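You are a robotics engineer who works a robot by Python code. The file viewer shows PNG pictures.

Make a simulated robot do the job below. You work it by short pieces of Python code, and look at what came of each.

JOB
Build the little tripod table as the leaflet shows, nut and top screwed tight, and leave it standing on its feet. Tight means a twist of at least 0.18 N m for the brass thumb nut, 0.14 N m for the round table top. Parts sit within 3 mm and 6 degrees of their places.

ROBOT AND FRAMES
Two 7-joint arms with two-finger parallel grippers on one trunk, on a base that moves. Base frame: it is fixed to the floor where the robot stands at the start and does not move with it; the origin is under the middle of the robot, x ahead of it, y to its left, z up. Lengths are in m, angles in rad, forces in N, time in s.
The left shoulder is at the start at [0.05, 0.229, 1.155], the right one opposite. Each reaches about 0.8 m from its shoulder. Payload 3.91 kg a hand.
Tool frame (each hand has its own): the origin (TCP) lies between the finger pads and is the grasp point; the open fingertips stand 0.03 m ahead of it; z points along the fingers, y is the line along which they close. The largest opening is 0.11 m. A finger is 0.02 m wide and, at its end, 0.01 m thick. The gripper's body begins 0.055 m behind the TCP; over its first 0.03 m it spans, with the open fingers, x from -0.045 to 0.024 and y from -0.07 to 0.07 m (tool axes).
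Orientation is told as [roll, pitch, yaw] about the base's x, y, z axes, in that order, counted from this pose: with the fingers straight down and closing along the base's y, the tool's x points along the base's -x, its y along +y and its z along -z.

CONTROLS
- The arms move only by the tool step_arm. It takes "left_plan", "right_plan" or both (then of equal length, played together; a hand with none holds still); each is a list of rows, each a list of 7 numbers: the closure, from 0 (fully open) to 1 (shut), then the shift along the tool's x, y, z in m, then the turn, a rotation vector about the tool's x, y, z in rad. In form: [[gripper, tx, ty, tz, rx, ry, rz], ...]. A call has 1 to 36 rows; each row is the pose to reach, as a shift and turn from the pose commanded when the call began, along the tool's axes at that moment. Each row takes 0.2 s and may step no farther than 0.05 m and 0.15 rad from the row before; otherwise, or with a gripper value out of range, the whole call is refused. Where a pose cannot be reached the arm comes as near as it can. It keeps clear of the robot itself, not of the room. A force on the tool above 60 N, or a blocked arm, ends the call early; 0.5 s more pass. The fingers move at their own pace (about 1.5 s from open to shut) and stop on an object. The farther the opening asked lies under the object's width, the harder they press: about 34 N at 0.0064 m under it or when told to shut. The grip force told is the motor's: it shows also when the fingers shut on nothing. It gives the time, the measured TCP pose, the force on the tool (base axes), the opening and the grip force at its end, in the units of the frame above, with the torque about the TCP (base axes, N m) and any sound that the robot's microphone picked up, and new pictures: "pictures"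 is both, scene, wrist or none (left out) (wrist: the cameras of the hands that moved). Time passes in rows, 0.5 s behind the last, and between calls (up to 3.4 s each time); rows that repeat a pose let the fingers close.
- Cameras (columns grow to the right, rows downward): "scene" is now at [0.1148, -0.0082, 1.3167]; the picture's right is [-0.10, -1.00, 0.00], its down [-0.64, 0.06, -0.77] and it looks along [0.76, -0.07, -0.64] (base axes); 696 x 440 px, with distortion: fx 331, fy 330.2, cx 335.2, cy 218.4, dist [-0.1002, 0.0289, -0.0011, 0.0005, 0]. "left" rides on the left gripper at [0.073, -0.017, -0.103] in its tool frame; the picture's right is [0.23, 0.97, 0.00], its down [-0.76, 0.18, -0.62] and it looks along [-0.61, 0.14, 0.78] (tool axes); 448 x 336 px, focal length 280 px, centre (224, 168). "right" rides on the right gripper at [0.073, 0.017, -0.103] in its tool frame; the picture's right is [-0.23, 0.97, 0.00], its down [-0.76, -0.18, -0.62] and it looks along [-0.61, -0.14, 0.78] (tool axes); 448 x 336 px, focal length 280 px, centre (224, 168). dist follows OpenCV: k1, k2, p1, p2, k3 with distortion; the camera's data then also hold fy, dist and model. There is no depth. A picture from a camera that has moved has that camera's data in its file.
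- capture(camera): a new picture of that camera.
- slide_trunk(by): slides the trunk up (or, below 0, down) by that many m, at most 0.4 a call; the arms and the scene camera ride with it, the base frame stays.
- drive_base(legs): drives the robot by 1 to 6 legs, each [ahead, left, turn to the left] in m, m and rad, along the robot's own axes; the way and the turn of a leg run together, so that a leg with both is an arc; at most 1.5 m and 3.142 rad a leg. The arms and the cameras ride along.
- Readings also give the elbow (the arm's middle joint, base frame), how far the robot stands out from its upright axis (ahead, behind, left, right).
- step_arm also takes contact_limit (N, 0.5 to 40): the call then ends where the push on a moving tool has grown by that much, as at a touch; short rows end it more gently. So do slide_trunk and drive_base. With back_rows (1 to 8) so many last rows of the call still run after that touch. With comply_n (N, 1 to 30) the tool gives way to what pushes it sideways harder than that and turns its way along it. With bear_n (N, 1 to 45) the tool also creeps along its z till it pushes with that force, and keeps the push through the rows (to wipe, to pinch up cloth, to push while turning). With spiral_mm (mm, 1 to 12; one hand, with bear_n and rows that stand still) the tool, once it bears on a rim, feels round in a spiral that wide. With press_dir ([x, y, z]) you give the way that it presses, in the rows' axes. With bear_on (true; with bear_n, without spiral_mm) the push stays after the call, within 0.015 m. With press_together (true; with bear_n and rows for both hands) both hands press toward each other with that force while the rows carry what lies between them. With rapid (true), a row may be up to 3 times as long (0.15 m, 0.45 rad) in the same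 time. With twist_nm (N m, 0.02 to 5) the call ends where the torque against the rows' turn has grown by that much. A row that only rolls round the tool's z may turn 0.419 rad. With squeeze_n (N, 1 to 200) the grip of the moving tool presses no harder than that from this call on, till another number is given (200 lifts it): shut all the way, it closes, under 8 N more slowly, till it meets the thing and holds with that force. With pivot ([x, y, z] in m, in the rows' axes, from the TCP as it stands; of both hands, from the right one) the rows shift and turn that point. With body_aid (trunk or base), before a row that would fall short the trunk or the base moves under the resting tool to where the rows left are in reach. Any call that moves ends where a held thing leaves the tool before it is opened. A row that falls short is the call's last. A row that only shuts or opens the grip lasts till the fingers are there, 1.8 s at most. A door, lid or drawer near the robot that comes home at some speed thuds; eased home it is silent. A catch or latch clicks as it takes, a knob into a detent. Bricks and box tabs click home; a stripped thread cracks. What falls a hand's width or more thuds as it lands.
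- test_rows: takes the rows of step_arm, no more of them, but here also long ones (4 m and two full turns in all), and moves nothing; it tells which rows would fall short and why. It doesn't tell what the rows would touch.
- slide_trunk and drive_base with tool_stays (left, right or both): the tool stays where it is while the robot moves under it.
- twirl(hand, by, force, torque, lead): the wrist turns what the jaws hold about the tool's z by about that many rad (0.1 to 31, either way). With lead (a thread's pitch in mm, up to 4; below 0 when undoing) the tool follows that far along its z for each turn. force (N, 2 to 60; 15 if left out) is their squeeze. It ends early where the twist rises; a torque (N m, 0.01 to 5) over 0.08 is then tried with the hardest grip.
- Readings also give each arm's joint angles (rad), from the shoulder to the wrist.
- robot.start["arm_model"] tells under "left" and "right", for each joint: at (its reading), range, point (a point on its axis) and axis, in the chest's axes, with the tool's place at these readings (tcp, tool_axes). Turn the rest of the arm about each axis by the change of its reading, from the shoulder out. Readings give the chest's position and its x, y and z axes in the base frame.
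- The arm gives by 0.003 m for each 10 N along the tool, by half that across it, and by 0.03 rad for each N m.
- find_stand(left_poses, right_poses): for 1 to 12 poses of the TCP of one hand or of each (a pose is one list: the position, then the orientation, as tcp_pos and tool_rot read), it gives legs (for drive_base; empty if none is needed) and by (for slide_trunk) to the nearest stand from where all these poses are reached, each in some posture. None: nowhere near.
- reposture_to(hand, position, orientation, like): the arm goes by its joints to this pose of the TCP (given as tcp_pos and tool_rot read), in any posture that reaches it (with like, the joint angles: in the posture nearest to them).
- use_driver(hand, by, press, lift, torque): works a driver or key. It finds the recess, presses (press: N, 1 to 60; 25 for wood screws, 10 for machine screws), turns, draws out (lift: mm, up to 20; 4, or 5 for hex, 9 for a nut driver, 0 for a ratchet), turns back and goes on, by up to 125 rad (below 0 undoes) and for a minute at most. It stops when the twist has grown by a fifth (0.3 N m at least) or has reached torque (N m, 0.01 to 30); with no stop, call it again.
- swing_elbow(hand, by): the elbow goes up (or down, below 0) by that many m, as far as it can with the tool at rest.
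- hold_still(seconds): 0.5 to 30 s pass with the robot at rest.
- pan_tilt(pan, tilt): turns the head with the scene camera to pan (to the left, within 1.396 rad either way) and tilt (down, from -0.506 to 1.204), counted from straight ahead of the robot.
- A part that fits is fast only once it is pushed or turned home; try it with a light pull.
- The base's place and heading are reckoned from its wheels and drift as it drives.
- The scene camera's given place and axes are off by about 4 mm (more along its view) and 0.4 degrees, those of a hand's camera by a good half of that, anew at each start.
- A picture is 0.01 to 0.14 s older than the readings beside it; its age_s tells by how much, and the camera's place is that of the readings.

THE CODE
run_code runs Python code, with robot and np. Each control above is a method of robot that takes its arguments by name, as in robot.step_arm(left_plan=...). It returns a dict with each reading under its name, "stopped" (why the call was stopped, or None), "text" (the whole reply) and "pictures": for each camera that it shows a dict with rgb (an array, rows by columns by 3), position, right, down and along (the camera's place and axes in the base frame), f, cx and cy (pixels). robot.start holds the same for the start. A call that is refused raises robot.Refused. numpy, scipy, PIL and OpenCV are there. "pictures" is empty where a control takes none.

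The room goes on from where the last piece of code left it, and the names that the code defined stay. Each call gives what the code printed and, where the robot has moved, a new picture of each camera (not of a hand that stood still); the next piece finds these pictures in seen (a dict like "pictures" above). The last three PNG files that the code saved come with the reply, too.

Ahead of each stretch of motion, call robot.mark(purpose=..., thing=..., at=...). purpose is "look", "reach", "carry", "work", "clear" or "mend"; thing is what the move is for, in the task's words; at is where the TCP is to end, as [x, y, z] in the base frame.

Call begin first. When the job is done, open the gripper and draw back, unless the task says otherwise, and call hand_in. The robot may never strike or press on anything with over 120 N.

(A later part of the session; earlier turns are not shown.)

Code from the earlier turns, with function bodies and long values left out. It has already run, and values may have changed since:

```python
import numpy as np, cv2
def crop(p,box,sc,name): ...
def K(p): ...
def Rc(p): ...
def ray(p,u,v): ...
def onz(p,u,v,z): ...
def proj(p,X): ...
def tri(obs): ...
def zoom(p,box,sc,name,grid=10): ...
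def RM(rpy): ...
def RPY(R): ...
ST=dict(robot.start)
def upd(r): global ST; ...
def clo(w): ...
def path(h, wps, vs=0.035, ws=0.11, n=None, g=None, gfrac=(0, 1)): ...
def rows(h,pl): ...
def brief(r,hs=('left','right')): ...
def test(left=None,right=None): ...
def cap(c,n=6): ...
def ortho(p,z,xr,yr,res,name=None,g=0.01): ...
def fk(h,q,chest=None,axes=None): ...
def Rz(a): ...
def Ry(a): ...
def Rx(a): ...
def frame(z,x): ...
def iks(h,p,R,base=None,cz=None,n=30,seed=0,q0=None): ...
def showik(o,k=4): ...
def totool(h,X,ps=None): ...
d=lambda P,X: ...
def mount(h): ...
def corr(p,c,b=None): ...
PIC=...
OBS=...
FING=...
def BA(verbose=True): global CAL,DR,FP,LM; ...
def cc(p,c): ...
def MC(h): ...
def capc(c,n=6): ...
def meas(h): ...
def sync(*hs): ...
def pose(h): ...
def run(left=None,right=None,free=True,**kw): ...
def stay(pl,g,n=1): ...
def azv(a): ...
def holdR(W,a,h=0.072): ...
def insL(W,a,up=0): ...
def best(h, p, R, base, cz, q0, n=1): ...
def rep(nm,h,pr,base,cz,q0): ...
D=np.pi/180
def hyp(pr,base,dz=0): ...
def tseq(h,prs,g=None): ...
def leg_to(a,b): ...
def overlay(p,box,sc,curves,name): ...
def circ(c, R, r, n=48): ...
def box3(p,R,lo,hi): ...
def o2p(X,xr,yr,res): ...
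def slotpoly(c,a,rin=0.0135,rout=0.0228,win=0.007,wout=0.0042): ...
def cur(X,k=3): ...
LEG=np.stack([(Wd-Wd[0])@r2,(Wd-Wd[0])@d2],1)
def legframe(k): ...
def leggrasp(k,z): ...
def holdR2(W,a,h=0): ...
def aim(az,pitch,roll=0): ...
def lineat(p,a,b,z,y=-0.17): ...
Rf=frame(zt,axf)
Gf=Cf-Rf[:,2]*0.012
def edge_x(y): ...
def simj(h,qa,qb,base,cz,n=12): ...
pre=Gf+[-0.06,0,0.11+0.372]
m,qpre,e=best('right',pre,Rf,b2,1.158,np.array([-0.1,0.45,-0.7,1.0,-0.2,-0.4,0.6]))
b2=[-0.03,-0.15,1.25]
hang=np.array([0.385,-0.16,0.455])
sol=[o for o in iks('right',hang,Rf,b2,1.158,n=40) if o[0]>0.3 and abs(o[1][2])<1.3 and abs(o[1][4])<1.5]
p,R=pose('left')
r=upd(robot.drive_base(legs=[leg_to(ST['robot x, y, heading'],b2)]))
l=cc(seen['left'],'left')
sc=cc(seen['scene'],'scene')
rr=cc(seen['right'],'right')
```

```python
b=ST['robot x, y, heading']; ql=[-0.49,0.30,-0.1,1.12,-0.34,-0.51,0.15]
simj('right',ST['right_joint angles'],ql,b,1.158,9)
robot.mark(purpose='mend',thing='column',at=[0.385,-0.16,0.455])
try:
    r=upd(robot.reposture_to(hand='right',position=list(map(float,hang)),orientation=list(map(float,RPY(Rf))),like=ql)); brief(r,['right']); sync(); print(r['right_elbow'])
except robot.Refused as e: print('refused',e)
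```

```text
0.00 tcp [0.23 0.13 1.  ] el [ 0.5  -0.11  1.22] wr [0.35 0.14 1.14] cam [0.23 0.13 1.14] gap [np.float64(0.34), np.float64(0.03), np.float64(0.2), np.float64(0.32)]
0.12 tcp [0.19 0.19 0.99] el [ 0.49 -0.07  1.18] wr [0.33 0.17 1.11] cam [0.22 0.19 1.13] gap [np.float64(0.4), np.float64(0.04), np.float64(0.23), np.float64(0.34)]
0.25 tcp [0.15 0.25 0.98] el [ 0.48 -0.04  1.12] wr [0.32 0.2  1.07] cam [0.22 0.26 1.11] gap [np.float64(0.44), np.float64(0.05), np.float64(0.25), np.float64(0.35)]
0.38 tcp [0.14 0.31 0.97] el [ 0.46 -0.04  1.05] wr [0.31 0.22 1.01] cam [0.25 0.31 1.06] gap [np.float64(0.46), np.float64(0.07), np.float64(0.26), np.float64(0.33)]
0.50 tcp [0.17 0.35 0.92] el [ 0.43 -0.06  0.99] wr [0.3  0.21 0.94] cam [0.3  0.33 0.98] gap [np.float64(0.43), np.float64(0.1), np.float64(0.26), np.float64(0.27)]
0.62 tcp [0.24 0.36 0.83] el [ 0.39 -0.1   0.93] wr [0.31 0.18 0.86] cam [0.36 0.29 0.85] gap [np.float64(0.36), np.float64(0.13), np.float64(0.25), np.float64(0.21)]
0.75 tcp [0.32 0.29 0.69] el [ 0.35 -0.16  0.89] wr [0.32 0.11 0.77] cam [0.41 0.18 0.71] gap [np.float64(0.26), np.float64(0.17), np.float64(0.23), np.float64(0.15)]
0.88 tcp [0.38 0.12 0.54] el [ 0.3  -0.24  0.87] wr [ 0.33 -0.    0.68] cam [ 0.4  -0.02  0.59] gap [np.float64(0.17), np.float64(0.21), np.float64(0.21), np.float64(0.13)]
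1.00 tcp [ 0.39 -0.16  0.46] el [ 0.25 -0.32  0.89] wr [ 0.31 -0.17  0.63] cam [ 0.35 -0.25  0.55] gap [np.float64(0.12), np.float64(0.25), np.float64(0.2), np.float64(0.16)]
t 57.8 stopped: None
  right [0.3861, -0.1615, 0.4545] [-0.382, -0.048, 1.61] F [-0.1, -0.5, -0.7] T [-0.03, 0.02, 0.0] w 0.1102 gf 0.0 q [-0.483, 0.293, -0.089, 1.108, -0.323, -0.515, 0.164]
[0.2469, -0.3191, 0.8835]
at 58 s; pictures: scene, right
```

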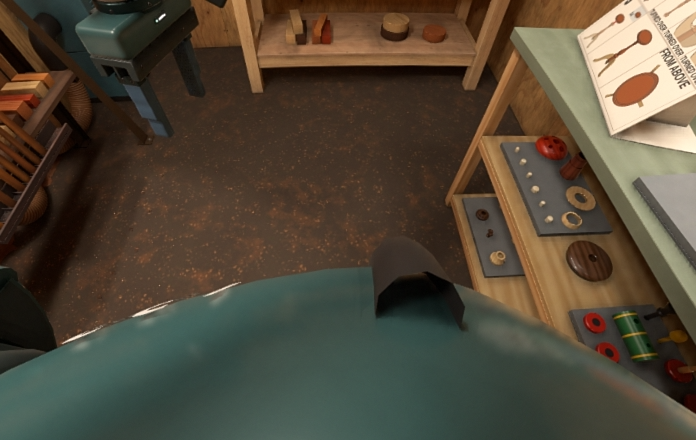

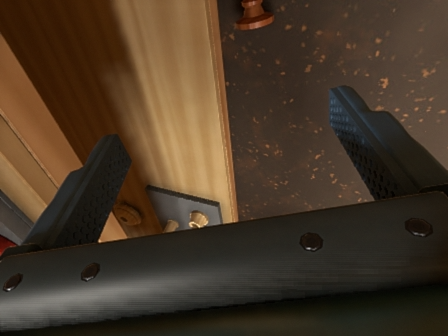

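```python
R8=capc('right'); print(onz(R8,254.5,19,.033),onz(R8,218,5,.085),onz(R8,238,220,.085))
robot.mark(purpose='mend',thing='column',at=list(map(float,Gf)))
r=upd(robot.slide_trunk(by=-0.32)); brief(r); sync(); print(r['chest position'],r['chest axes'],r['trunk travel left (down, up)'],r['right_elbow'],r['stands out'])
```

```text
[ 0.49964613 -0.09834304  0.033     ] [ 0.53853424 -0.13907765  0.085     ] [0.60982679 0.43843828 0.085     ]
t 61.4 stopped: None
  left [-0.1478, 0.2994, 0.7983] [0.004, 0.0, 2.713] F [-0.2, 0.0, -0.5] T [0.01, 0.01, 0.02] w 0.066 gf 0.2 q [2.093, 1.011, -1.89, 2.021, -1.271, 1.573, -0.726]
  right [0.386, -0.1605, 0.1949] [-0.382, -0.052, 1.612] F [0.1, -0.3, -0.7] T [-0.06, 0.01, 0.01] w 0.1102 gf 0.1 q [-0.483, 0.283, -0.072, 1.11, -0.321, -0.513, 0.145]
  > right hand out of reach, approached as far as the arm can: row 1 (row 1: the arm would meet the robot's body; short by 0.06 m and 0.0 rad)
[-0.0349, -0.1519, 0.8986] [[0.3046, 0.9525, -0.0001], [-0.9525, 0.3046, 0.0], [0.0, 0.0001, 1.0]] [-0.118, 0.385] [0.2447, -0.3127, 0.6233] [0.454, 0.295, 0.549, 0.473]
at 61 s; pictures: scene, right, left
```

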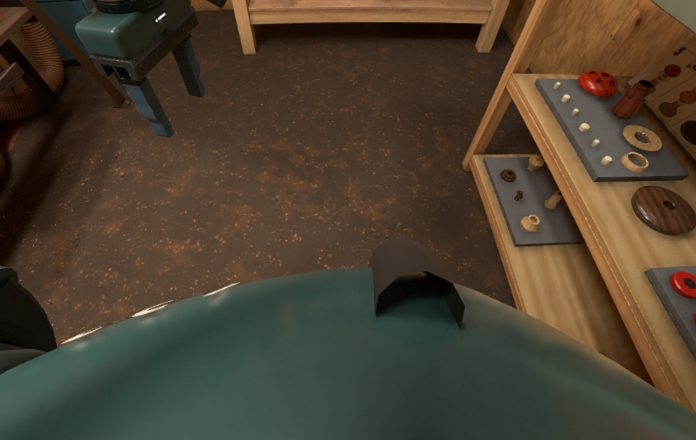

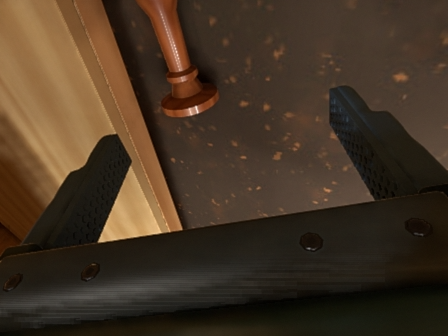

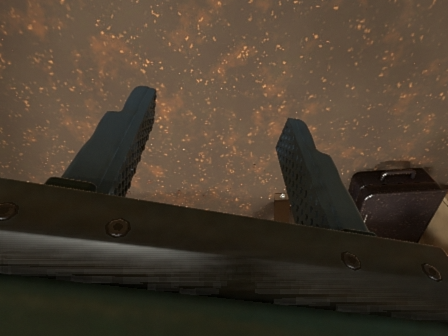

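```python
R9=capc('right'); zoom(R9,(60,0,260,200),5,'a.png')
print(tri([(R8,254.5,19),(R9,190,97.5)]), onz(R9,190,97.5,.033), onz(R9,181.5,73,.0316), onz(R9,163,15,.029))
p,R=pose('right')
for d in([0,0,-0.05],[0,0,-0.08],[0.03,0,-0.05],[0.06,0,-0.05],[0.1,0,-0.02],[0.1,0,-0.05],[0.05,0,-0.07]):
    print(d,end=' '); tseq('right',[(p+d,R)],g=clo(0.045))
```

```text
(array([ 0.49942236, -0.09962116,  0.03530402]), [0.0008, 0.0008]) [ 0.50153966 -0.09890322  0.033     ] [ 0.5033785  -0.12743997  0.0316    ] [ 0.50513269 -0.18393765  0.029     ]
[0, 0, -0.05] every row is in reach
[0, 0, -0.08] right hand would fall short: row 1 (row 1: the arm is stretched; short by 0.01 m and 0.0 rad; the last pose is in reach with the trunk moved by -0.1 m; with body_aid the robot looks for a place from which the rows are in reach)
[0.03, 0, -0.05] every row is in reach
[0.06, 0, -0.05] every row is in reach
[0.1, 0, -0.02] every row is in reach
[0.1, 0, -0.05] right hand would fall short: row 1 (row 1: the arm is stretched; short by 0.006 m and 0.0 rad; the last pose is in reach with the trunk moved by -0.1 m; with body_aid the robot looks for a place from which the rows are in reach)
[0.05, 0, -0.07] right hand would fall short: row 1 (row 1: the arm is stretched; short by 0.011 m and 0.0 rad; the last pose is in reach with the trunk moved by -0.1 m; with body_aid the robot looks for a place from which the rows are in reach)
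at 61 s; pictures: scene, a.png
```

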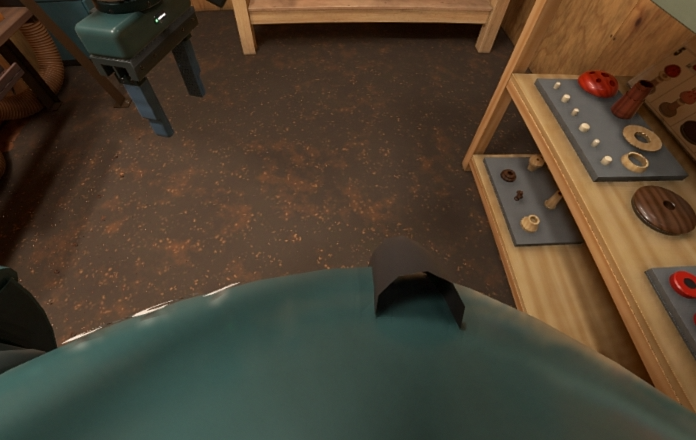

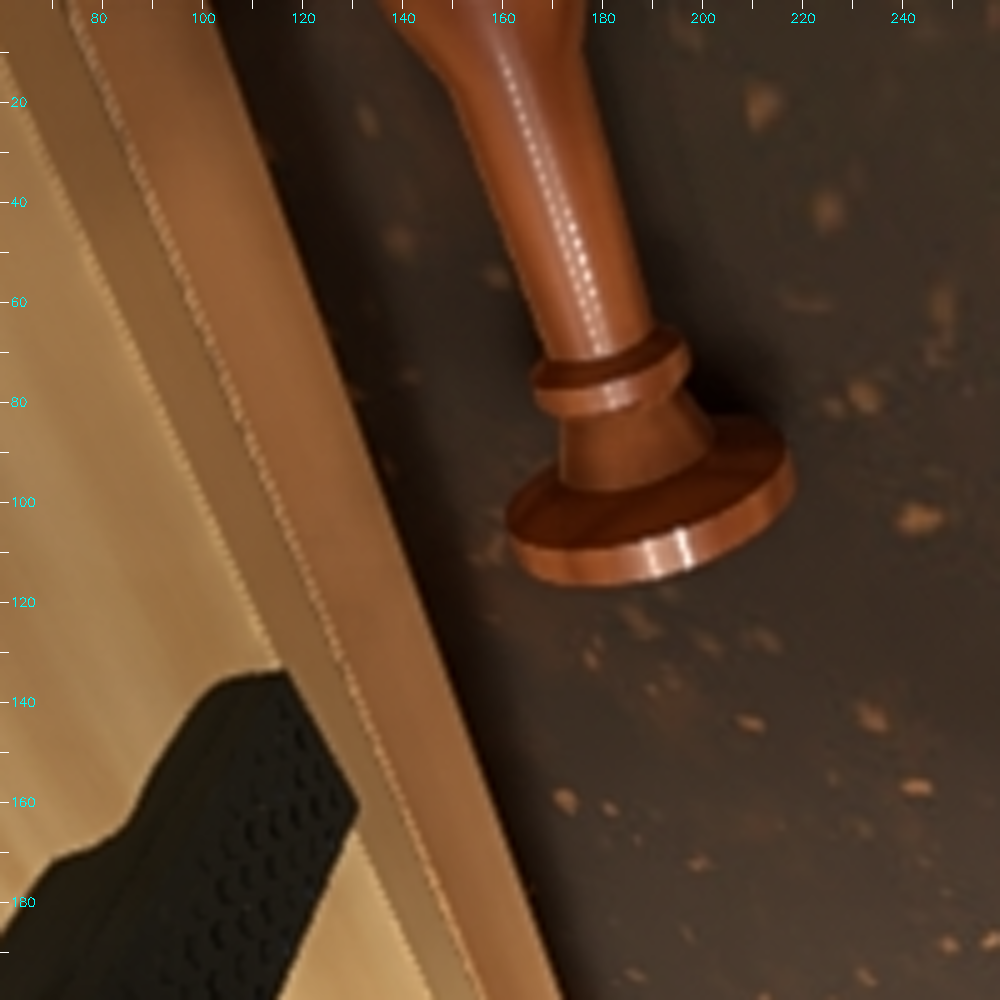

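```python
for z in(.05,.06,.07,.08,.09,.10,.11): print(z,'R8',round(lineat(R8,(218,5),(238,220),z,-.16),4),'R9 bottom',round(lineat(R9,(102,0),(172,200),z,-.16),4),'top',round(lineat(R9,(75,5),(156,200),z,-.16),4))
tgt=np.array([0.44,-0.16,0.20])
b=ST['robot x, y, heading']
sol=[o for o in iks('right',tgt,Rf,b,0.8986,n=40) if o[0]>0.3 and -1.7<o[1][2]<-0.6 and abs(o[1][4])<1.5]; showik(sol,10)
```

```text
0.05 R8 0.5509 R9 bottom 0.5551 top 0.5896
0.06 R8 0.5466 R9 bottom 0.5458 top 0.5787
0.07 R8 0.5424 R9 bottom 0.5365 top 0.5679
0.08 R8 0.5381 R9 bottom 0.5272 top 0.5571
0.09 R8 0.5338 R9 bottom 0.5179 top 0.5463
0.1 R8 0.5295 R9 bottom 0.5086 top 0.5355
0.11 R8 0.5253 R9 bottom 0.4994 top 0.5247
   m 1.00 [ 0.01  0.8  -1.4   1.04 -0.15 -0.57  1.24] el [ 0.4  -0.23  0.67] wr [ 0.37 -0.17  0.38]
   m 0.85 [-0.3   0.67 -0.71  1.04 -0.18 -0.53  0.71] el [ 0.36 -0.28  0.65] wr [ 0.37 -0.17  0.38]
at 61 s; pictures: none, as the robot has not moved
```

```python
robot.mark(purpose='mend',thing='column',at=[0.499,-0.162,0.041])
r=upd(robot.reposture_to(hand='right',position=list(map(float,tgt)),orientation=list(map(float,RPY(Rf))),like=[0.01,0.8,-1.4,1.04,-0.15,-0.57,1.24])); brief(r,['right']); sync(); print(r['right_elbow'],r['chest position'])
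if not r['stopped']:
    r=upd(robot.slide_trunk(by=float(r['trunk travel left (down, up)'][0])+0.001)); brief(r,['right']); sync(); print(r['chest position'],r['trunk travel left (down, up)'],r['right_elbow'])
```

```text
t 64.3 stopped: None
  right [0.4398, -0.1595, 0.1992] [-0.384, -0.048, 1.609] F [-0.1, 0.7, 0.0] T [-0.02, 0.01, -0.01] w 0.1102 gf 0.1 q [-0.014, 0.801, -1.335, 1.044, -0.145, -0.571, 1.176]
[0.3958, -0.2392, 0.6661] [-0.0349, -0.1519, 0.8983]
t 66.3 stopped: None
  right [0.44, -0.1594, 0.083] [-0.384, -0.048, 1.611] F [0.4, -0.4, 1.0] T [0.01, -0.04, 0.03] w 0.1102 gf 0.0 q [-0.014, 0.796, -1.333, 1.035, -0.145, -0.565, 1.175]
[-0.0347, -0.1533, 0.7822] [-0.001, 0.502] [0.3961, -0.2379, 0.5517]
at 66 s; pictures: scene, right, left
```

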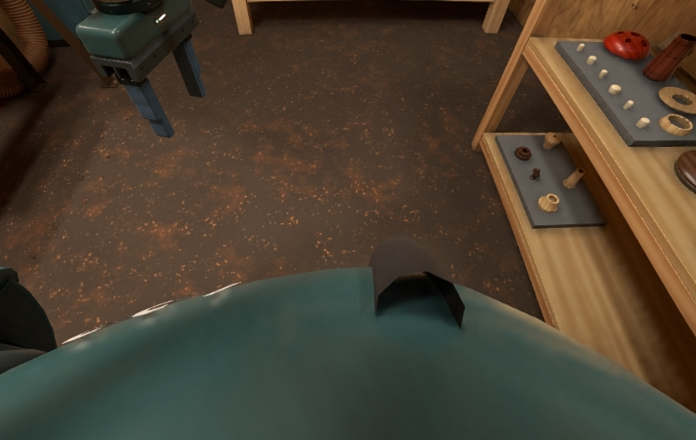

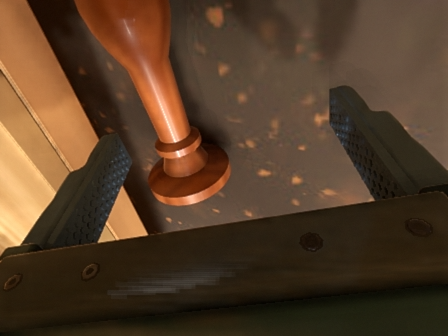

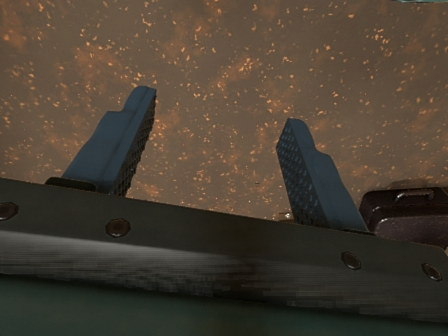

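```python
R10=capc('right'); zoom(R10,(60,0,260,220),5,'a.png')
A1,e1=tri([(R9,189.3,96),(R10,189.5,174)]); A2,e2=tri([(R9,181.5,72.3),(R10,177.7,139.8)]); print(A1,e1,A2,e2)
A3=onz(R10,149.5,60,.029); print(A3,onz(R9,163,15,.029))
axf=np.array([0.042,-1,-0.047]);axf/=np.linalg.norm(axf)
Cf=np.array([0.5045,-0.163,0.0295])
t=22*D; zt=np.array([np.sin(t),0,-np.cos(t)]); zt-=axf*(zt@axf); Rf=frame(zt,axf); Gf=Cf-Rf[:,2]*0.012
tseq('right',[(Gf-Rf[:,2]*0.04,Rf),(Gf,Rf)],g=clo(.04))
```

```text
[ 0.49094126 -0.10899262  0.04728844] [0.0009, 0.0009] [ 0.50048808 -0.12924359  0.03412798] [0.0008, 0.0008]
[ 0.50156725 -0.18546915  0.029     ] [ 0.50513269 -0.18393765  0.029     ]
every row is in reach
at 66 s; pictures: scene, a.png
```

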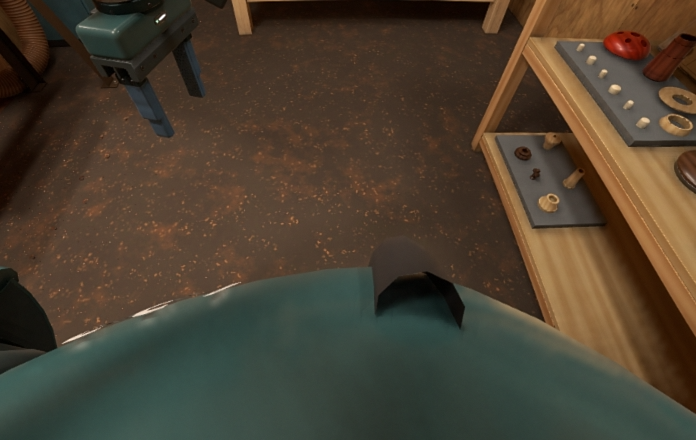

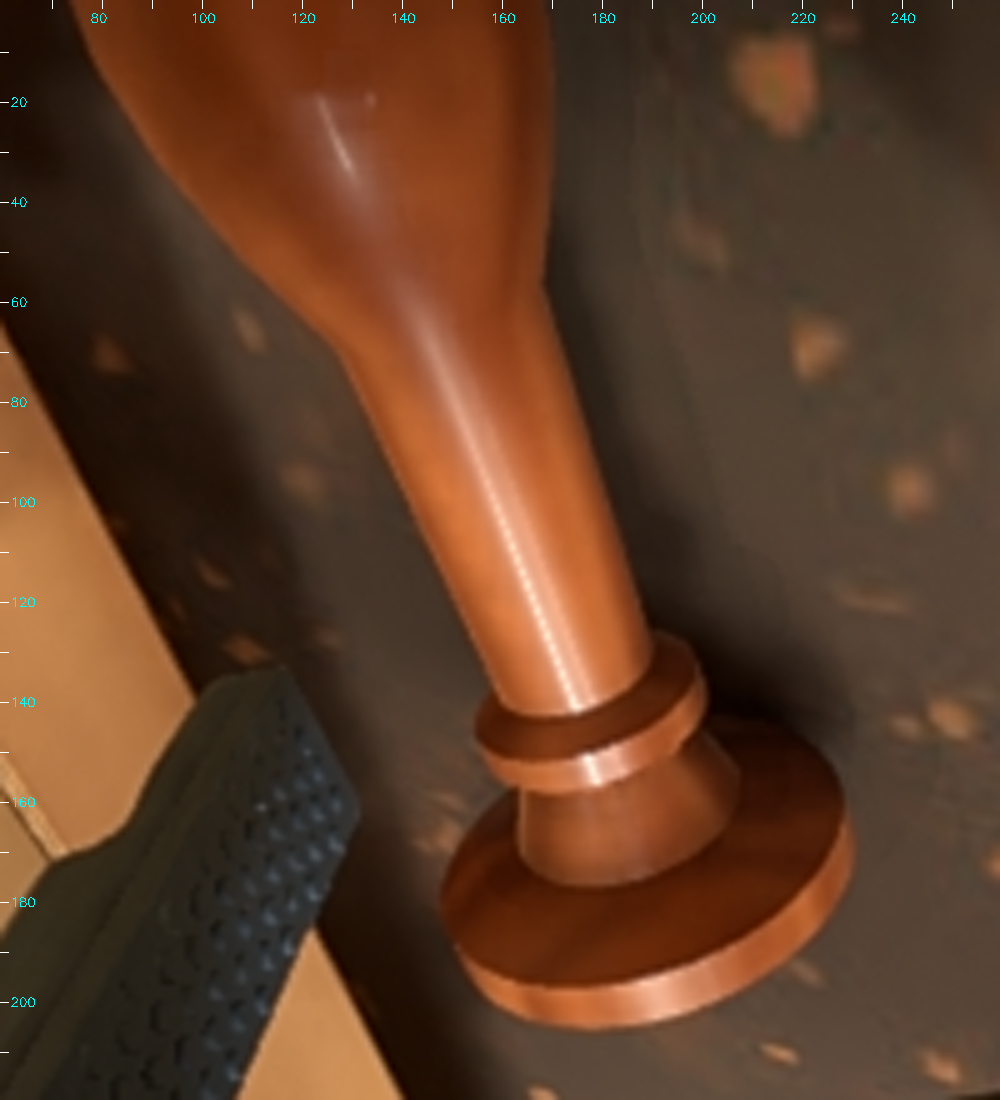

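```python
F0=onz(R10,188.5,168.3,.0327); C1=onz(R10,177.5,138,.0315); C2=onz(R10,148.3,63,.0288); print(F0,C1,C2)
ax=(C2-F0)/np.linalg.norm(C2-F0); print(ax); Rp=frame(ax,[1,0,0])
overlay(R10,(60,0,260,220),5,[circ(F0,Rp,.033),circ(F0-ax*.007,Rp,.033),circ(C1,Rp,.0165),circ(C2,Rp,.0125),circ(F0+ax*.035,Rp,.0118)],'a.png')
```

```text
[ 0.50119313 -0.0995465   0.0327    ] [ 0.50135243 -0.12869767  0.0315    ] [ 0.5034661  -0.18362181  0.0288    ]
[ 0.02699604 -0.99856179 -0.04632027]
at 66 s; pictures: a.png
```

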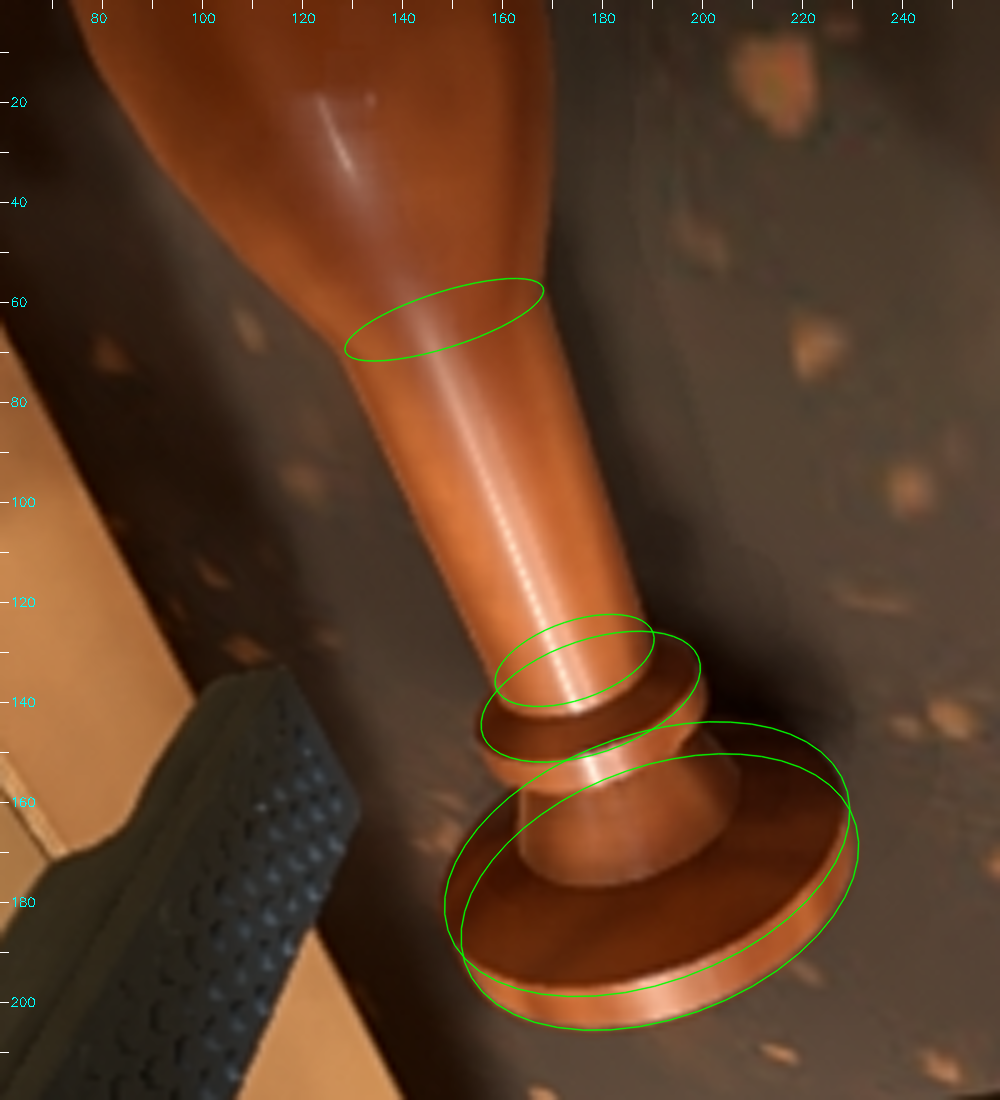

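```python
axf=np.array([0.028,-0.9985,-0.046]);axf/=np.linalg.norm(axf)
Cf=np.array([0.5024,-0.1600,0.030])
t=22*D; zt=np.array([np.sin(t),0,-np.cos(t)]); zt-=axf*(zt@axf); Rf=frame(zt,axf); Gf=Cf-Rf[:,2]*0.0105
pl=path('right',[(Gf-Rf[:,2]*0.04,Rf),(Gf,Rf)],n=12,g=clo(0.036),gfrac=(0,0.3)); pl=stay(pl,1.0)
tr=test(right=pl)
if 'every row' in tr['text']:
    robot.mark(purpose='mend',thing='column',at=list(map(float,Gf))); r=run(right=pl); print(r['right_elbow'])
```

```text
every row is in reach
  err right [ 0.1 -0.8 -0.5] [0.001 0.    0.002]
t 69.5 stopped: None
  right [0.4986, -0.1614, 0.0392] [-0.384, -0.047, 1.601] F [0.8, -0.5, 0.8] T [-0.02, -0.06, 0.02] w 0.024 gf 33.9 q [0.084, 0.469, -1.187, 0.229, -0.401, -0.089, 1.26]
  > right joints allow a turn about the tool's z of: [3.665, -5.585]
[0.3259, -0.1835, 0.4982]
at 70 s; pictures: scene, right
```

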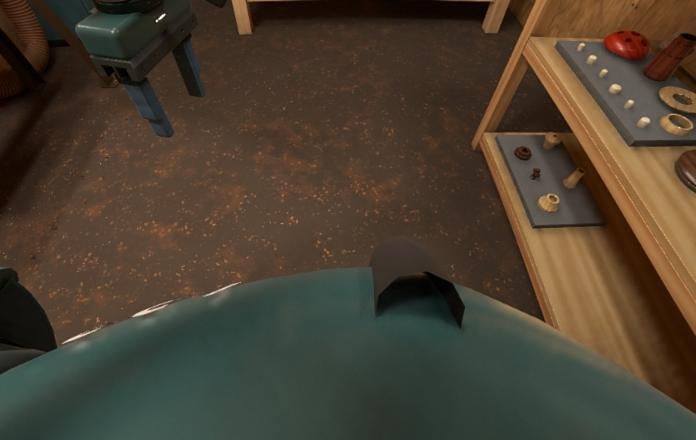

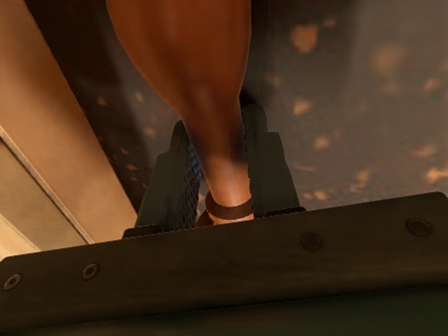

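```python
robot.mark(purpose='mend',thing='column',at=[0.42,-0.16,0.48])
pl=path('right',[(Gf-Rf[:,2]*0.04,Rf),([0.42,-0.16,0.11],Rf)],vs=0.02)
r=run(right=pl); print(r['right_elbow'])
if not r['stopped'] and r['right_width']>0.02 and r['right_elbow'][0]<0.42:
    r=upd(robot.slide_trunk(by=0.372)); brief(r,['right']); sync(); print(r['chest position'],r['right_elbow'])
qT=[1.665,0.651,-2.105,1.51,0.552,0.887,-2.199]
def simj(h,qa,qb,base,cz,n=12):
    C=np.array([base[0],base[1],cz]);A=Rz(base[2])
    for u in np.linspace(0,1,n):
        p,R,pts=fk(h,np.array(qa)*(1-u)+np.array(qb)*u,C,A); hub=p+R@[.16,0,.012]; fl=p+R@[-.07,0,.012]; cam=p+R@[.09,0,-.11]
        print('%.2f'%u,'tcp',p.round(2),'el',pts[3].round(2),'wr',pts[5].round(2),'hub',hub.round(2),'gap',[round(float(edge_x(v[1])-v[0]),2) for v in(hub,fl,pts[3],pts[5],cam)])
simj('right',ST['right_joint angles'],qT,ST['robot x, y, heading'],ST['chest position'][2])
```

```text
err right [-0.9 -1.1  1.2] [-0.     0.001  0.002]
t 71.4 stopped: None
  right [0.4191, -0.1611, 0.1112] [-0.383, -0.046, 1.601] F [-0.6, 0.4, -0.9] T [0.07, -0.01, 0.0] w 0.0238 gf 34.2 q [-0.042, 0.883, -1.335, 1.257, -0.131, -0.702, 1.182]
  > right joints allow a turn about the tool's z of: [2.967, -4.887]
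[0.4117, -0.2466, 0.5699]
t 76.3 stopped: None
  right [0.4196, -0.1608, 0.4821] [-0.382, -0.049, 1.599] F [0.0, 0.2, -1.1] T [0.08, 0.0, 0.01] w 0.0238 gf 34.0 q [-0.035, 0.895, -1.349, 1.274, -0.127, -0.707, 1.19]
[-0.0342, -0.1518, 1.1502] [0.4131, -0.2518, 0.9416]
0.00 tcp [ 0.42 -0.16  0.48] el [ 0.42 -0.24  0.94] wr [ 0.35 -0.17  0.66] hub [ 0.43 -0.32  0.46] gap [0.07, 0.11, 0.09, 0.17, 0.13]
0.09 tcp [ 0.39 -0.07  0.48] el [ 0.42 -0.21  0.94] wr [ 0.35 -0.11  0.67] hub [ 0.44 -0.22  0.45] gap [0.07, 0.17, 0.09, 0.18, 0.12]
0.18 tcp [0.36 0.01 0.5 ] el [ 0.43 -0.18  0.94] wr [ 0.35 -0.05  0.68] hub [ 0.46 -0.11  0.45] gap [0.07, 0.23, 0.09, 0.19, 0.12]
0.27 tcp [0.32 0.09 0.53] el [ 0.43 -0.15  0.95] wr [0.34 0.   0.7 ] hub [0.45 0.02 0.47] gap [0.09, 0.29, 0.09, 0.19, 0.13]
0.36 tcp [0.29 0.16 0.58] el [ 0.44 -0.12  0.96] wr [0.34 0.05 0.73] hub [0.44 0.15 0.51] gap [0.12, 0.33, 0.09, 0.2, 0.14]
0.45 tcp [0.26 0.22 0.63] el [ 0.44 -0.09  0.98] wr [0.34 0.1  0.76] hub [0.41 0.27 0.58] gap [0.17, 0.37, 0.09, 0.21, 0.17]
0.55 tcp [0.24 0.26 0.69] el [ 0.45 -0.06  1.  ] wr [0.34 0.14 0.8 ] hub [0.36 0.36 0.67] gap [0.22, 0.39, 0.09, 0.22, 0.2]
0.64 tcp [0.21 0.3  0.76] el [ 0.45 -0.03  1.02] wr [0.34 0.18 0.84] hub [0.3  0.43 0.78] gap [0.29, 0.41, 0.09, 0.22, 0.23]
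0.73 tcp [0.19 0.32 0.83] el [ 0.45 -0.01  1.06] wr [0.34 0.21 0.88] hub [0.25 0.45 0.9 ] gap [0.34, 0.42, 0.09, 0.23, 0.27]
0.82 tcp [0.17 0.33 0.9 ] el [0.45 0.   1.09] wr [0.33 0.23 0.93] hub [0.2  0.44 1.01] gap [0.39, 0.43, 0.09, 0.23, 0.29]
0.91 tcp [0.16 0.33 0.97] el [0.45 0.02 1.13] wr [0.33 0.25 0.98] hub [0.16 0.39 1.11] gap [0.43, 0.43, 0.09, 0.24, 0.31]
1.00 tcp [0.15 0.32 1.03] el [0.44 0.02 1.16] wr [0.33 0.27 1.03] hub [0.14 0.32 1.19] gap [0.44, 0.44, 0.1, 0.24, 0.32]
at 76 s; pictures: scene, right, left
```

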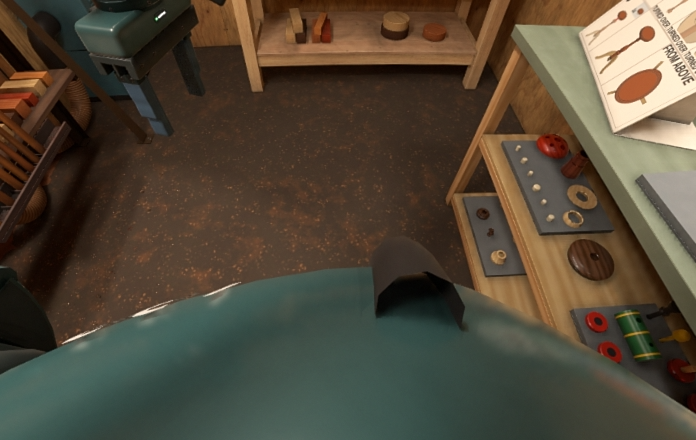

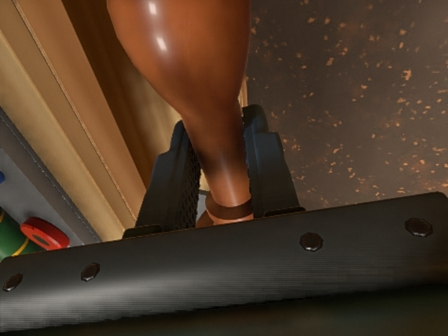

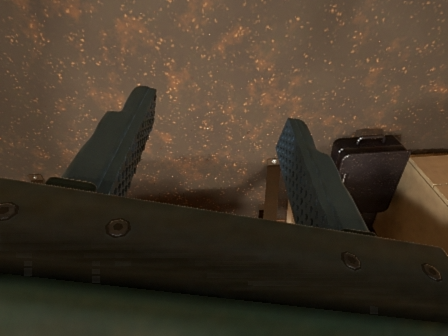

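```python
b=ST['robot x, y, heading']
pT,RT=hyp(holdR2([0.63,-0.32],74*D,0.125),[0.175,-0.16,-0.3])
robot.mark(purpose='mend',thing='column',at=[0.63,-0.33,1.04])
r=upd(robot.reposture_to(hand='right',position=list(map(float,pT)),orientation=list(map(float,RPY(RT))),like=qT)); brief(r,['right']); sync()
if not r['stopped'] and r['right_width']>0.02:
    r=upd(robot.drive_base(legs=[leg_to(r['robot x, y, heading'],[0.175,-0.16,-0.3])])); brief(r); print(r['robot x, y, heading'],r['chest position'])
    r=upd(robot.pan_tilt(pan=0.05,tilt=0.68)); sync()
```

```text
t 82.3 stopped: None
  right [0.1432, 0.298, 1.0395] [-3.092, 1.559, 2.907] F [-0.6, 0.6, -2.7] T [0.01, -0.01, 0.02] w 0.0237 gf 34.2 q [1.604, 0.719, -2.0, 1.599, 0.449, 0.82, -2.155]
t 86.7 stopped: None
  left [0.6233, -0.0447, 1.0538] [0.003, 0.0, 1.144] F [-0.5, -0.1, 0.2] T [0.0, 0.01, 0.0] w 0.066 gf 0.0 q [2.087, 1.011, -1.897, 2.025, -1.278, 1.564, -0.724]
  right [0.624, -0.3361, 1.0394] [-3.12, 1.561, 1.312] F [0.2, -0.6, -1.4] T [0.0, -0.01, -0.03] w 0.0237 gf 33.6 q [1.604, 0.719, -2.0, 1.599, 0.447, 0.819, -2.155]
  > cut short: leg 1
[0.1721, -0.1622, -0.304] [0.1736, -0.1621, 1.1558]
at 88 s; pictures: scene, right, left
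```

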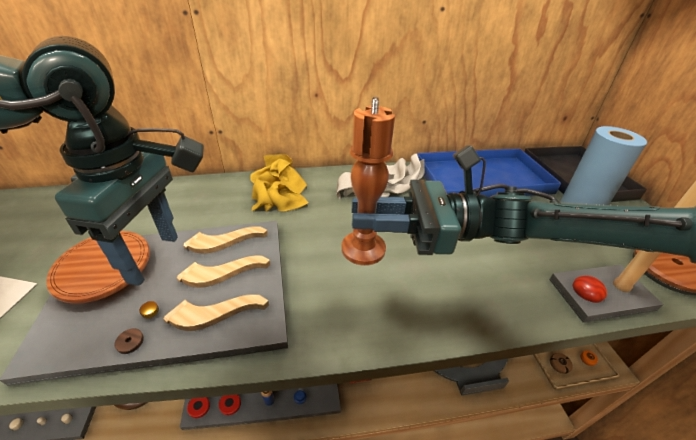

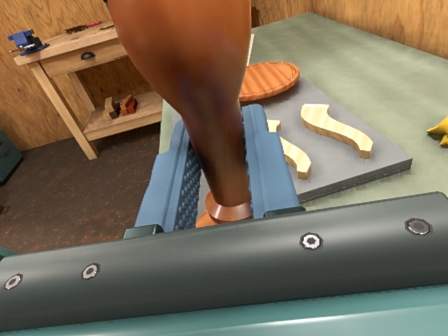

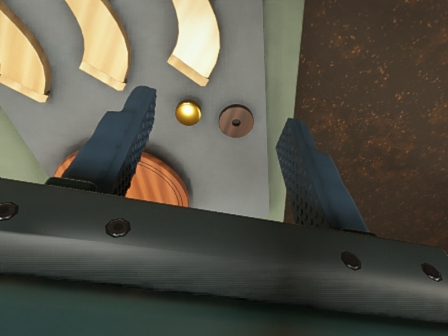

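```python
S8=cap('scene',14); L8=cap('left'); R8b=cap('right'); s8=cc(S8,'scene'); PR8=pose('right')
p,R=PR8; Rp=R[:,[1,2,0]]
z0=0.0105
cur_=[circ(p+R@[h,0,z0],Rp,r) for h,r in[(-0.068,.033),(-0.061,.033),(0.141,.0228),(0.095,.0228),(0.159,.004),(0.141,.004)]]
cur_+=[(box3(p,R,[-.01,-.023,-.05],[.01,-.013,.029]),(255,0,255))]
overlay(s8,(330,88,430,272),7,cur_,'a.png')
zoom(S8,(0,210,300,390),4,'b.png')
zoom(L8,(0,0,290,150),5,'c.png');
```

```text
at 88 s; pictures: a.png, b.png, c.png
```

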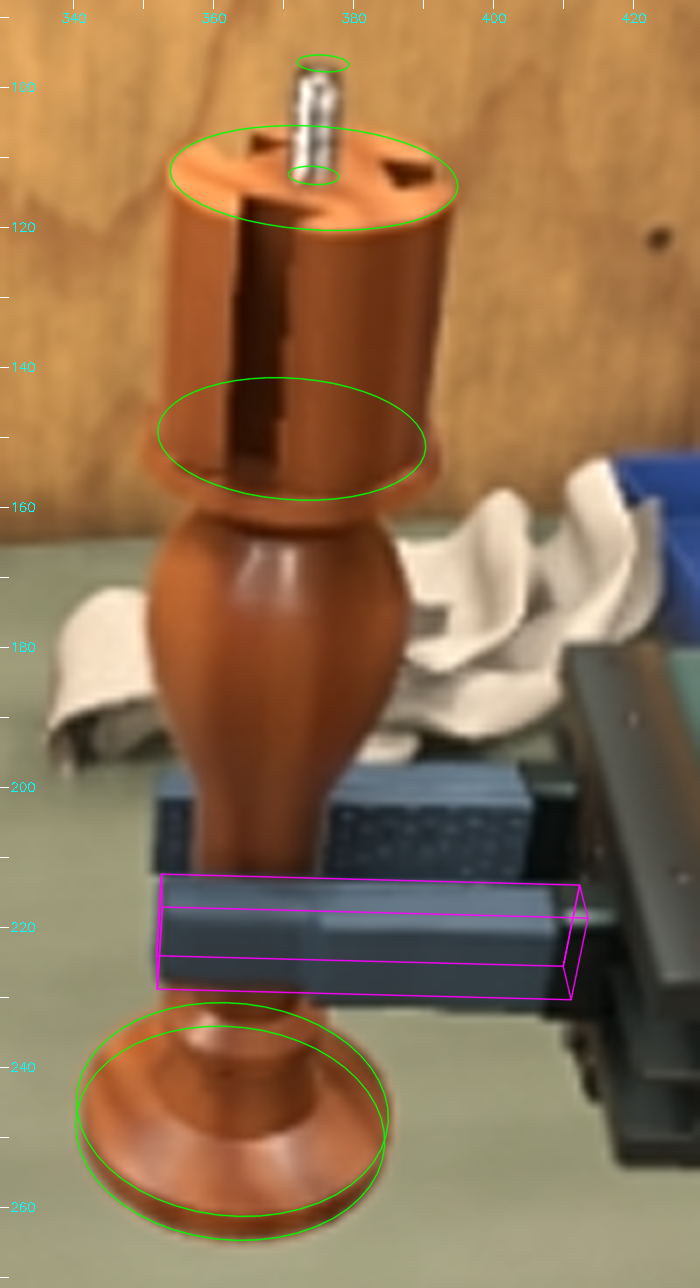

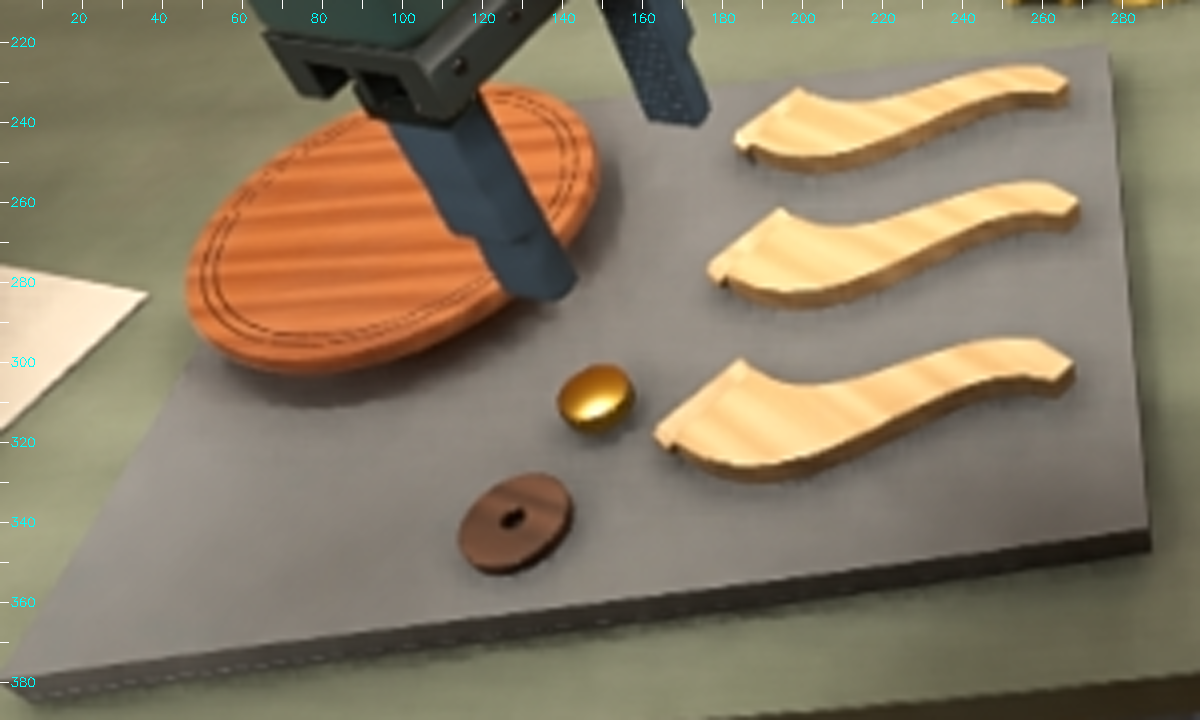

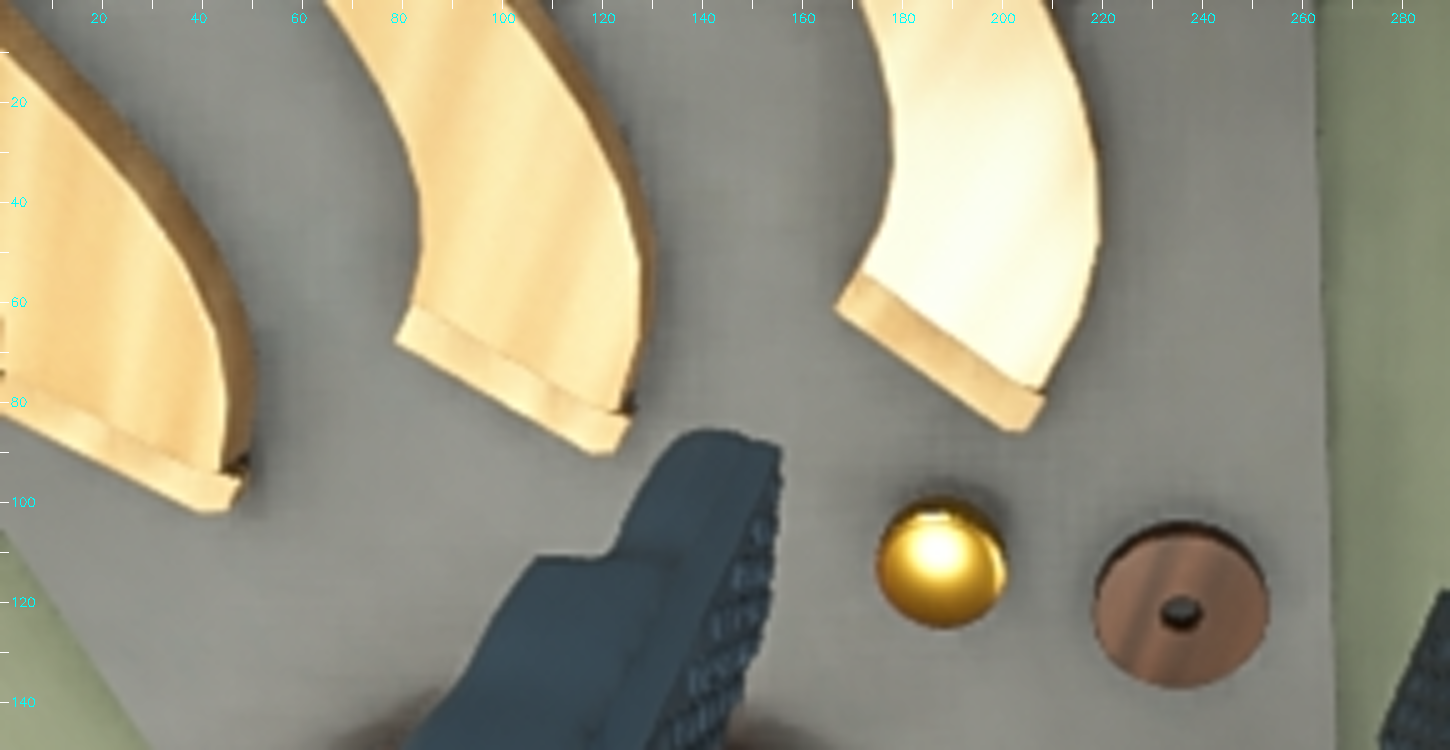

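```python
PIC.update({'S8':(S8,'scene',4),'L8':(L8,'left',4)})
for n,u,v in[('washer',127.3,339),('matR',286.7,341.3),('l1toe',268,300.3),('l2toe',269.3,260),('l3toe',266.7,230.3),('l1a',184.7,298.8),('l2a',194.3,261),('l3a',199,231.3),('card',36.5,283.2)]: OBS[n].append(('S8',u,v))
for n,u,v in[('l2a',78.3,68.2),('l1a',166,61.2),('washer',235.7,122.2)]: OBS[n].append(('L8',u,v))
FING+=[('left',.066,1,-1,155.6,88.8)]
BA()
def cur(X,k=None):
    k=len(DR)-1 if k is None else k
    return Rz(-DR[k][2])@(np.array(X)-[DR[k][0],DR[k][1],0])
s8=cc(S8,'scene'); p,R=PR8; hc=p+R@[0.1405,0,0.0108]; azR=np.arctan2(R[1,2],R[0,2]); print(hc,azR/D)
def hubcurves(hc,a0,L=0.046):
    cs=[circ(hc,np.eye(3),.0228),circ(hc,np.eye(3),.004,16),circ(hc+[0,0,.018],np.eye(3),.004,16)]
    for k in range(3):
        sp=slotpoly(hc,a0+120*k*D,rin=0.012,rout=0.0223,win=0.0075,wout=0.0046); cs.append(sp)
    return cs
sp=slotpoly(hc,azR+75*D,rin=0.012,rout=0.0223,win=0.0075,wout=0.0046)
overlay(s8,(348,92,400,165),14,hubcurves(hc,azR+75*D)+[np.array([sp[i],sp[i]-[0,0,.045]]) for i in(0,3)],'a.png')
```

```text
fing right 0.11 -1 1 [-0.1 -1.2]
cost 20.090082698563045
scene [ 0.0013 -0.0008  0.0083  0.0059  0.0054 -0.0008]
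left [ 0.0014  0.0013  0.0034 -0.0006  0.0015  0.002 ]
right [ 0.0009 -0.0022 -0.      0.0006  0.0025 -0.0019]
drift [[ 0.      0.      0.    ]
 [-0.0002 -0.0024  0.003 ]
 [-0.0005 -0.0034  0.0051]
 [-0.0007 -0.0053  0.0039]
 [-0.002  -0.0042  0.0136]] finger [0.0096 0.0011 0.029 ]
washer [0.6221 0.0509 0.8664]
matL [0.5969 0.2282 0.8565]
matR [ 0.5737 -0.1894  0.8561]
l1toe [ 0.6468 -0.1691  0.8708]
card [0.805  0.2732 0.843 ]
l3a [ 0.8526 -0.0449  0.8736]
l2a [ 0.7656 -0.0423  0.8733]
l1a [ 0.6782 -0.0326  0.8728]
l2toe [ 0.7402 -0.1806  0.8709]
l3toe [ 0.8276 -0.1831  0.871 ]
leafTR [0.7675 0.2886 1.1043]
collar [1.0628 0.1649 0.8731]
flange [1.0597 0.1374 0.8757]
[ 0.62663074 -0.32705146  1.18009905] 73.87756990129824
at 88 s; pictures: a.png
```

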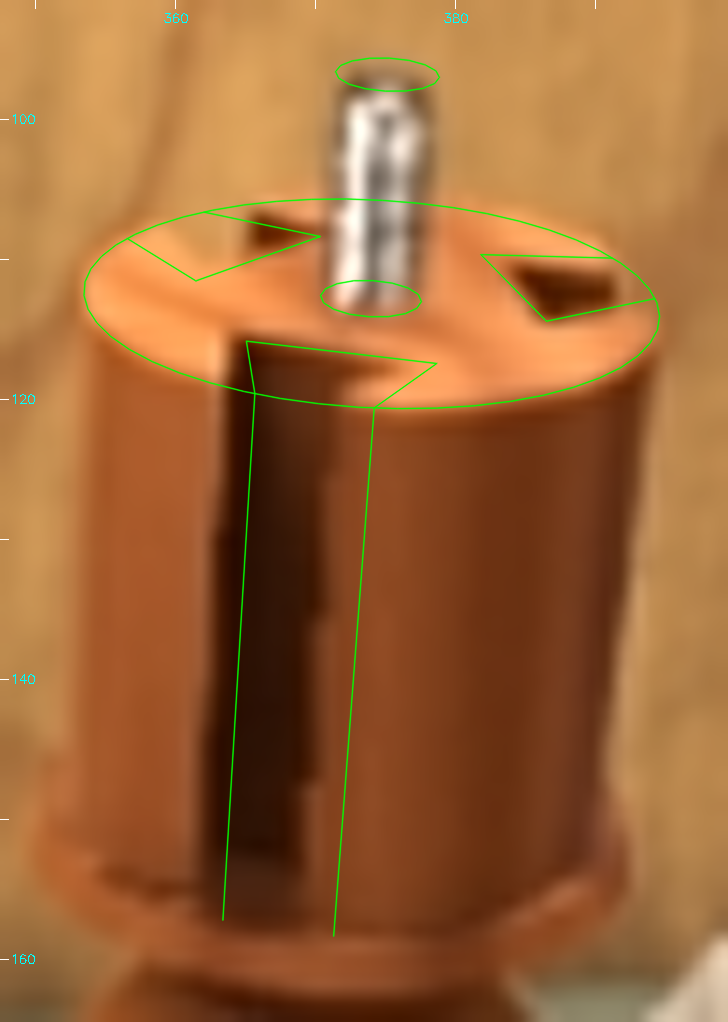

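```python
COLO=np.array([-0.068,0,0.0105]); COLA=np.array([1,0,0.002]); COLA/=np.linalg.norm(COLA); PH=69.5*D
W=np.array([0.625,-0.32])
robot.mark(purpose='carry',thing='column',at=list(map(float,holdR2(W,95*D)[0])))
r=run(right=path('right',[holdR2(W,95*D,0.04)],vs=0.015,ws=0.06)); print(r['right_elbow'])
if not r['stopped'] and r['right_width']>0.02:
    r=run(right=path('right',[holdR2(W,95*D,-0.006)],n=10),contact_limit=3)
print(holdR2(W,95*D,0)[0])
```

```text
err right [ 0.7 -0.4 -0.6] [ 0.003 -0.     0.004]
t 90.0 stopped: None
  right [0.6266, -0.331, 0.9504] [3.085, 1.566, 1.605] F [-0.5, -0.5, -1.3] T [-0.02, 0.0, 0.07] w 0.0237 gf 34.1 q [1.417, 0.41, -2.059, 1.047, 0.286, 1.375, -2.129]
  > right joints allow a turn about the tool's z of: [5.236, -1.222]
[0.396, -0.5824, 1.1062]
  err right [0.6 0.4 3.1] [0.004 0.    0.006]
t 92.8 stopped: stopped in row 10 (right hand): the force on the tool changed by as much as was asked; the commanded pose now lies on the row's line, as far along as the tool got
  right [0.6265, -0.3302, 0.9081] [-3.139, 1.565, 1.667] F [-0.2, -0.2, 0.0] T [0.08, 0.03, 0.01] w 0.0237 gf 34.2 q [1.311, 0.354, -2.042, 0.911, 0.258, 1.431, -2.169]
  > right joints allow a turn about the tool's z of: [5.236, -1.047]
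  > stopped in row 10 (right hand): the force on the tool changed by as much as was asked; the commanded pose now lies on the row's line, as far along as the tool got
[ 0.62592699 -0.33059551  0.91097886]
at 93 s; pictures: scene, right
```

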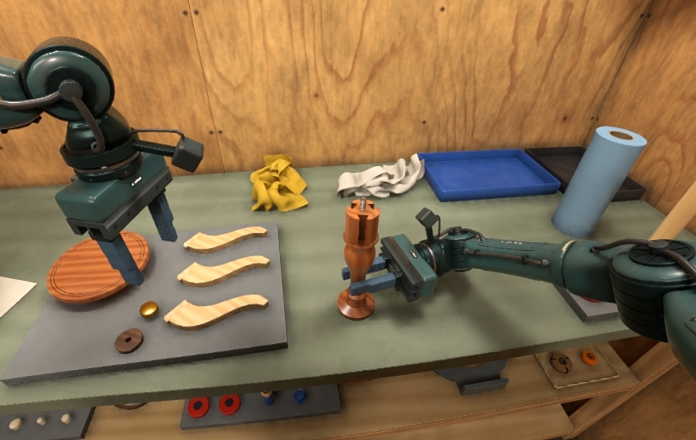

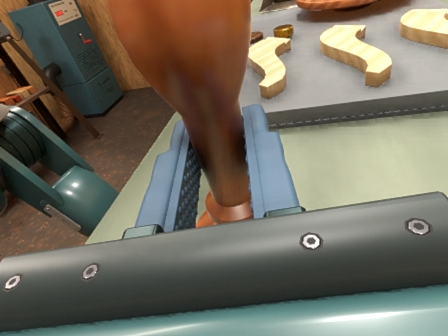

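```python
ZB=0.8403
R11=capc('right',10); zoom(R11,(230,0,448,130),6,'a.png')
g1,Rg1=leggrasp(1,0.887); print(g1)
robot.mark(purpose='reach',thing='first leg',at=list(map(float,g1)))
r=run(left=path('left',[(g1+[0,0,0.07],Rg1),(g1+[0,0,0.006],Rg1)],vs=0.025))
Lg=capc('left')
def legcurve(A,r_,d_,dz=0): return np.array(A)+np.outer(LEG[:,0],r_)+np.outer(LEG[:,1],d_)+np.cross(r_,d_)*dz
A,r_,d_,th=legframe(1); A[2]=0.8715
overlay(Lg,(100,0,348,230),4,[legcurve(A,r_,d_)],'b.png')
```

```text
[ 0.64395094 -0.05018116  0.887     ]
  err left [ 0.   0.2 -2.9] [ 0.001 -0.007  0.001]
t 94.9 stopped: None
  left [0.644, -0.05, 0.8901] [-0.006, -0.004, 1.136] F [-0.3, -0.7, 0.0] T [-0.01, 0.02, 0.0] w 0.066 gf 0.2 q [1.752, 0.949, -2.049, 1.958, -1.6, 1.225, -0.712]
  > left joints allow a turn about the tool's z of: [2.269, -3.665]
at 95 s; pictures: scene, right, left, a.png, b.png
```

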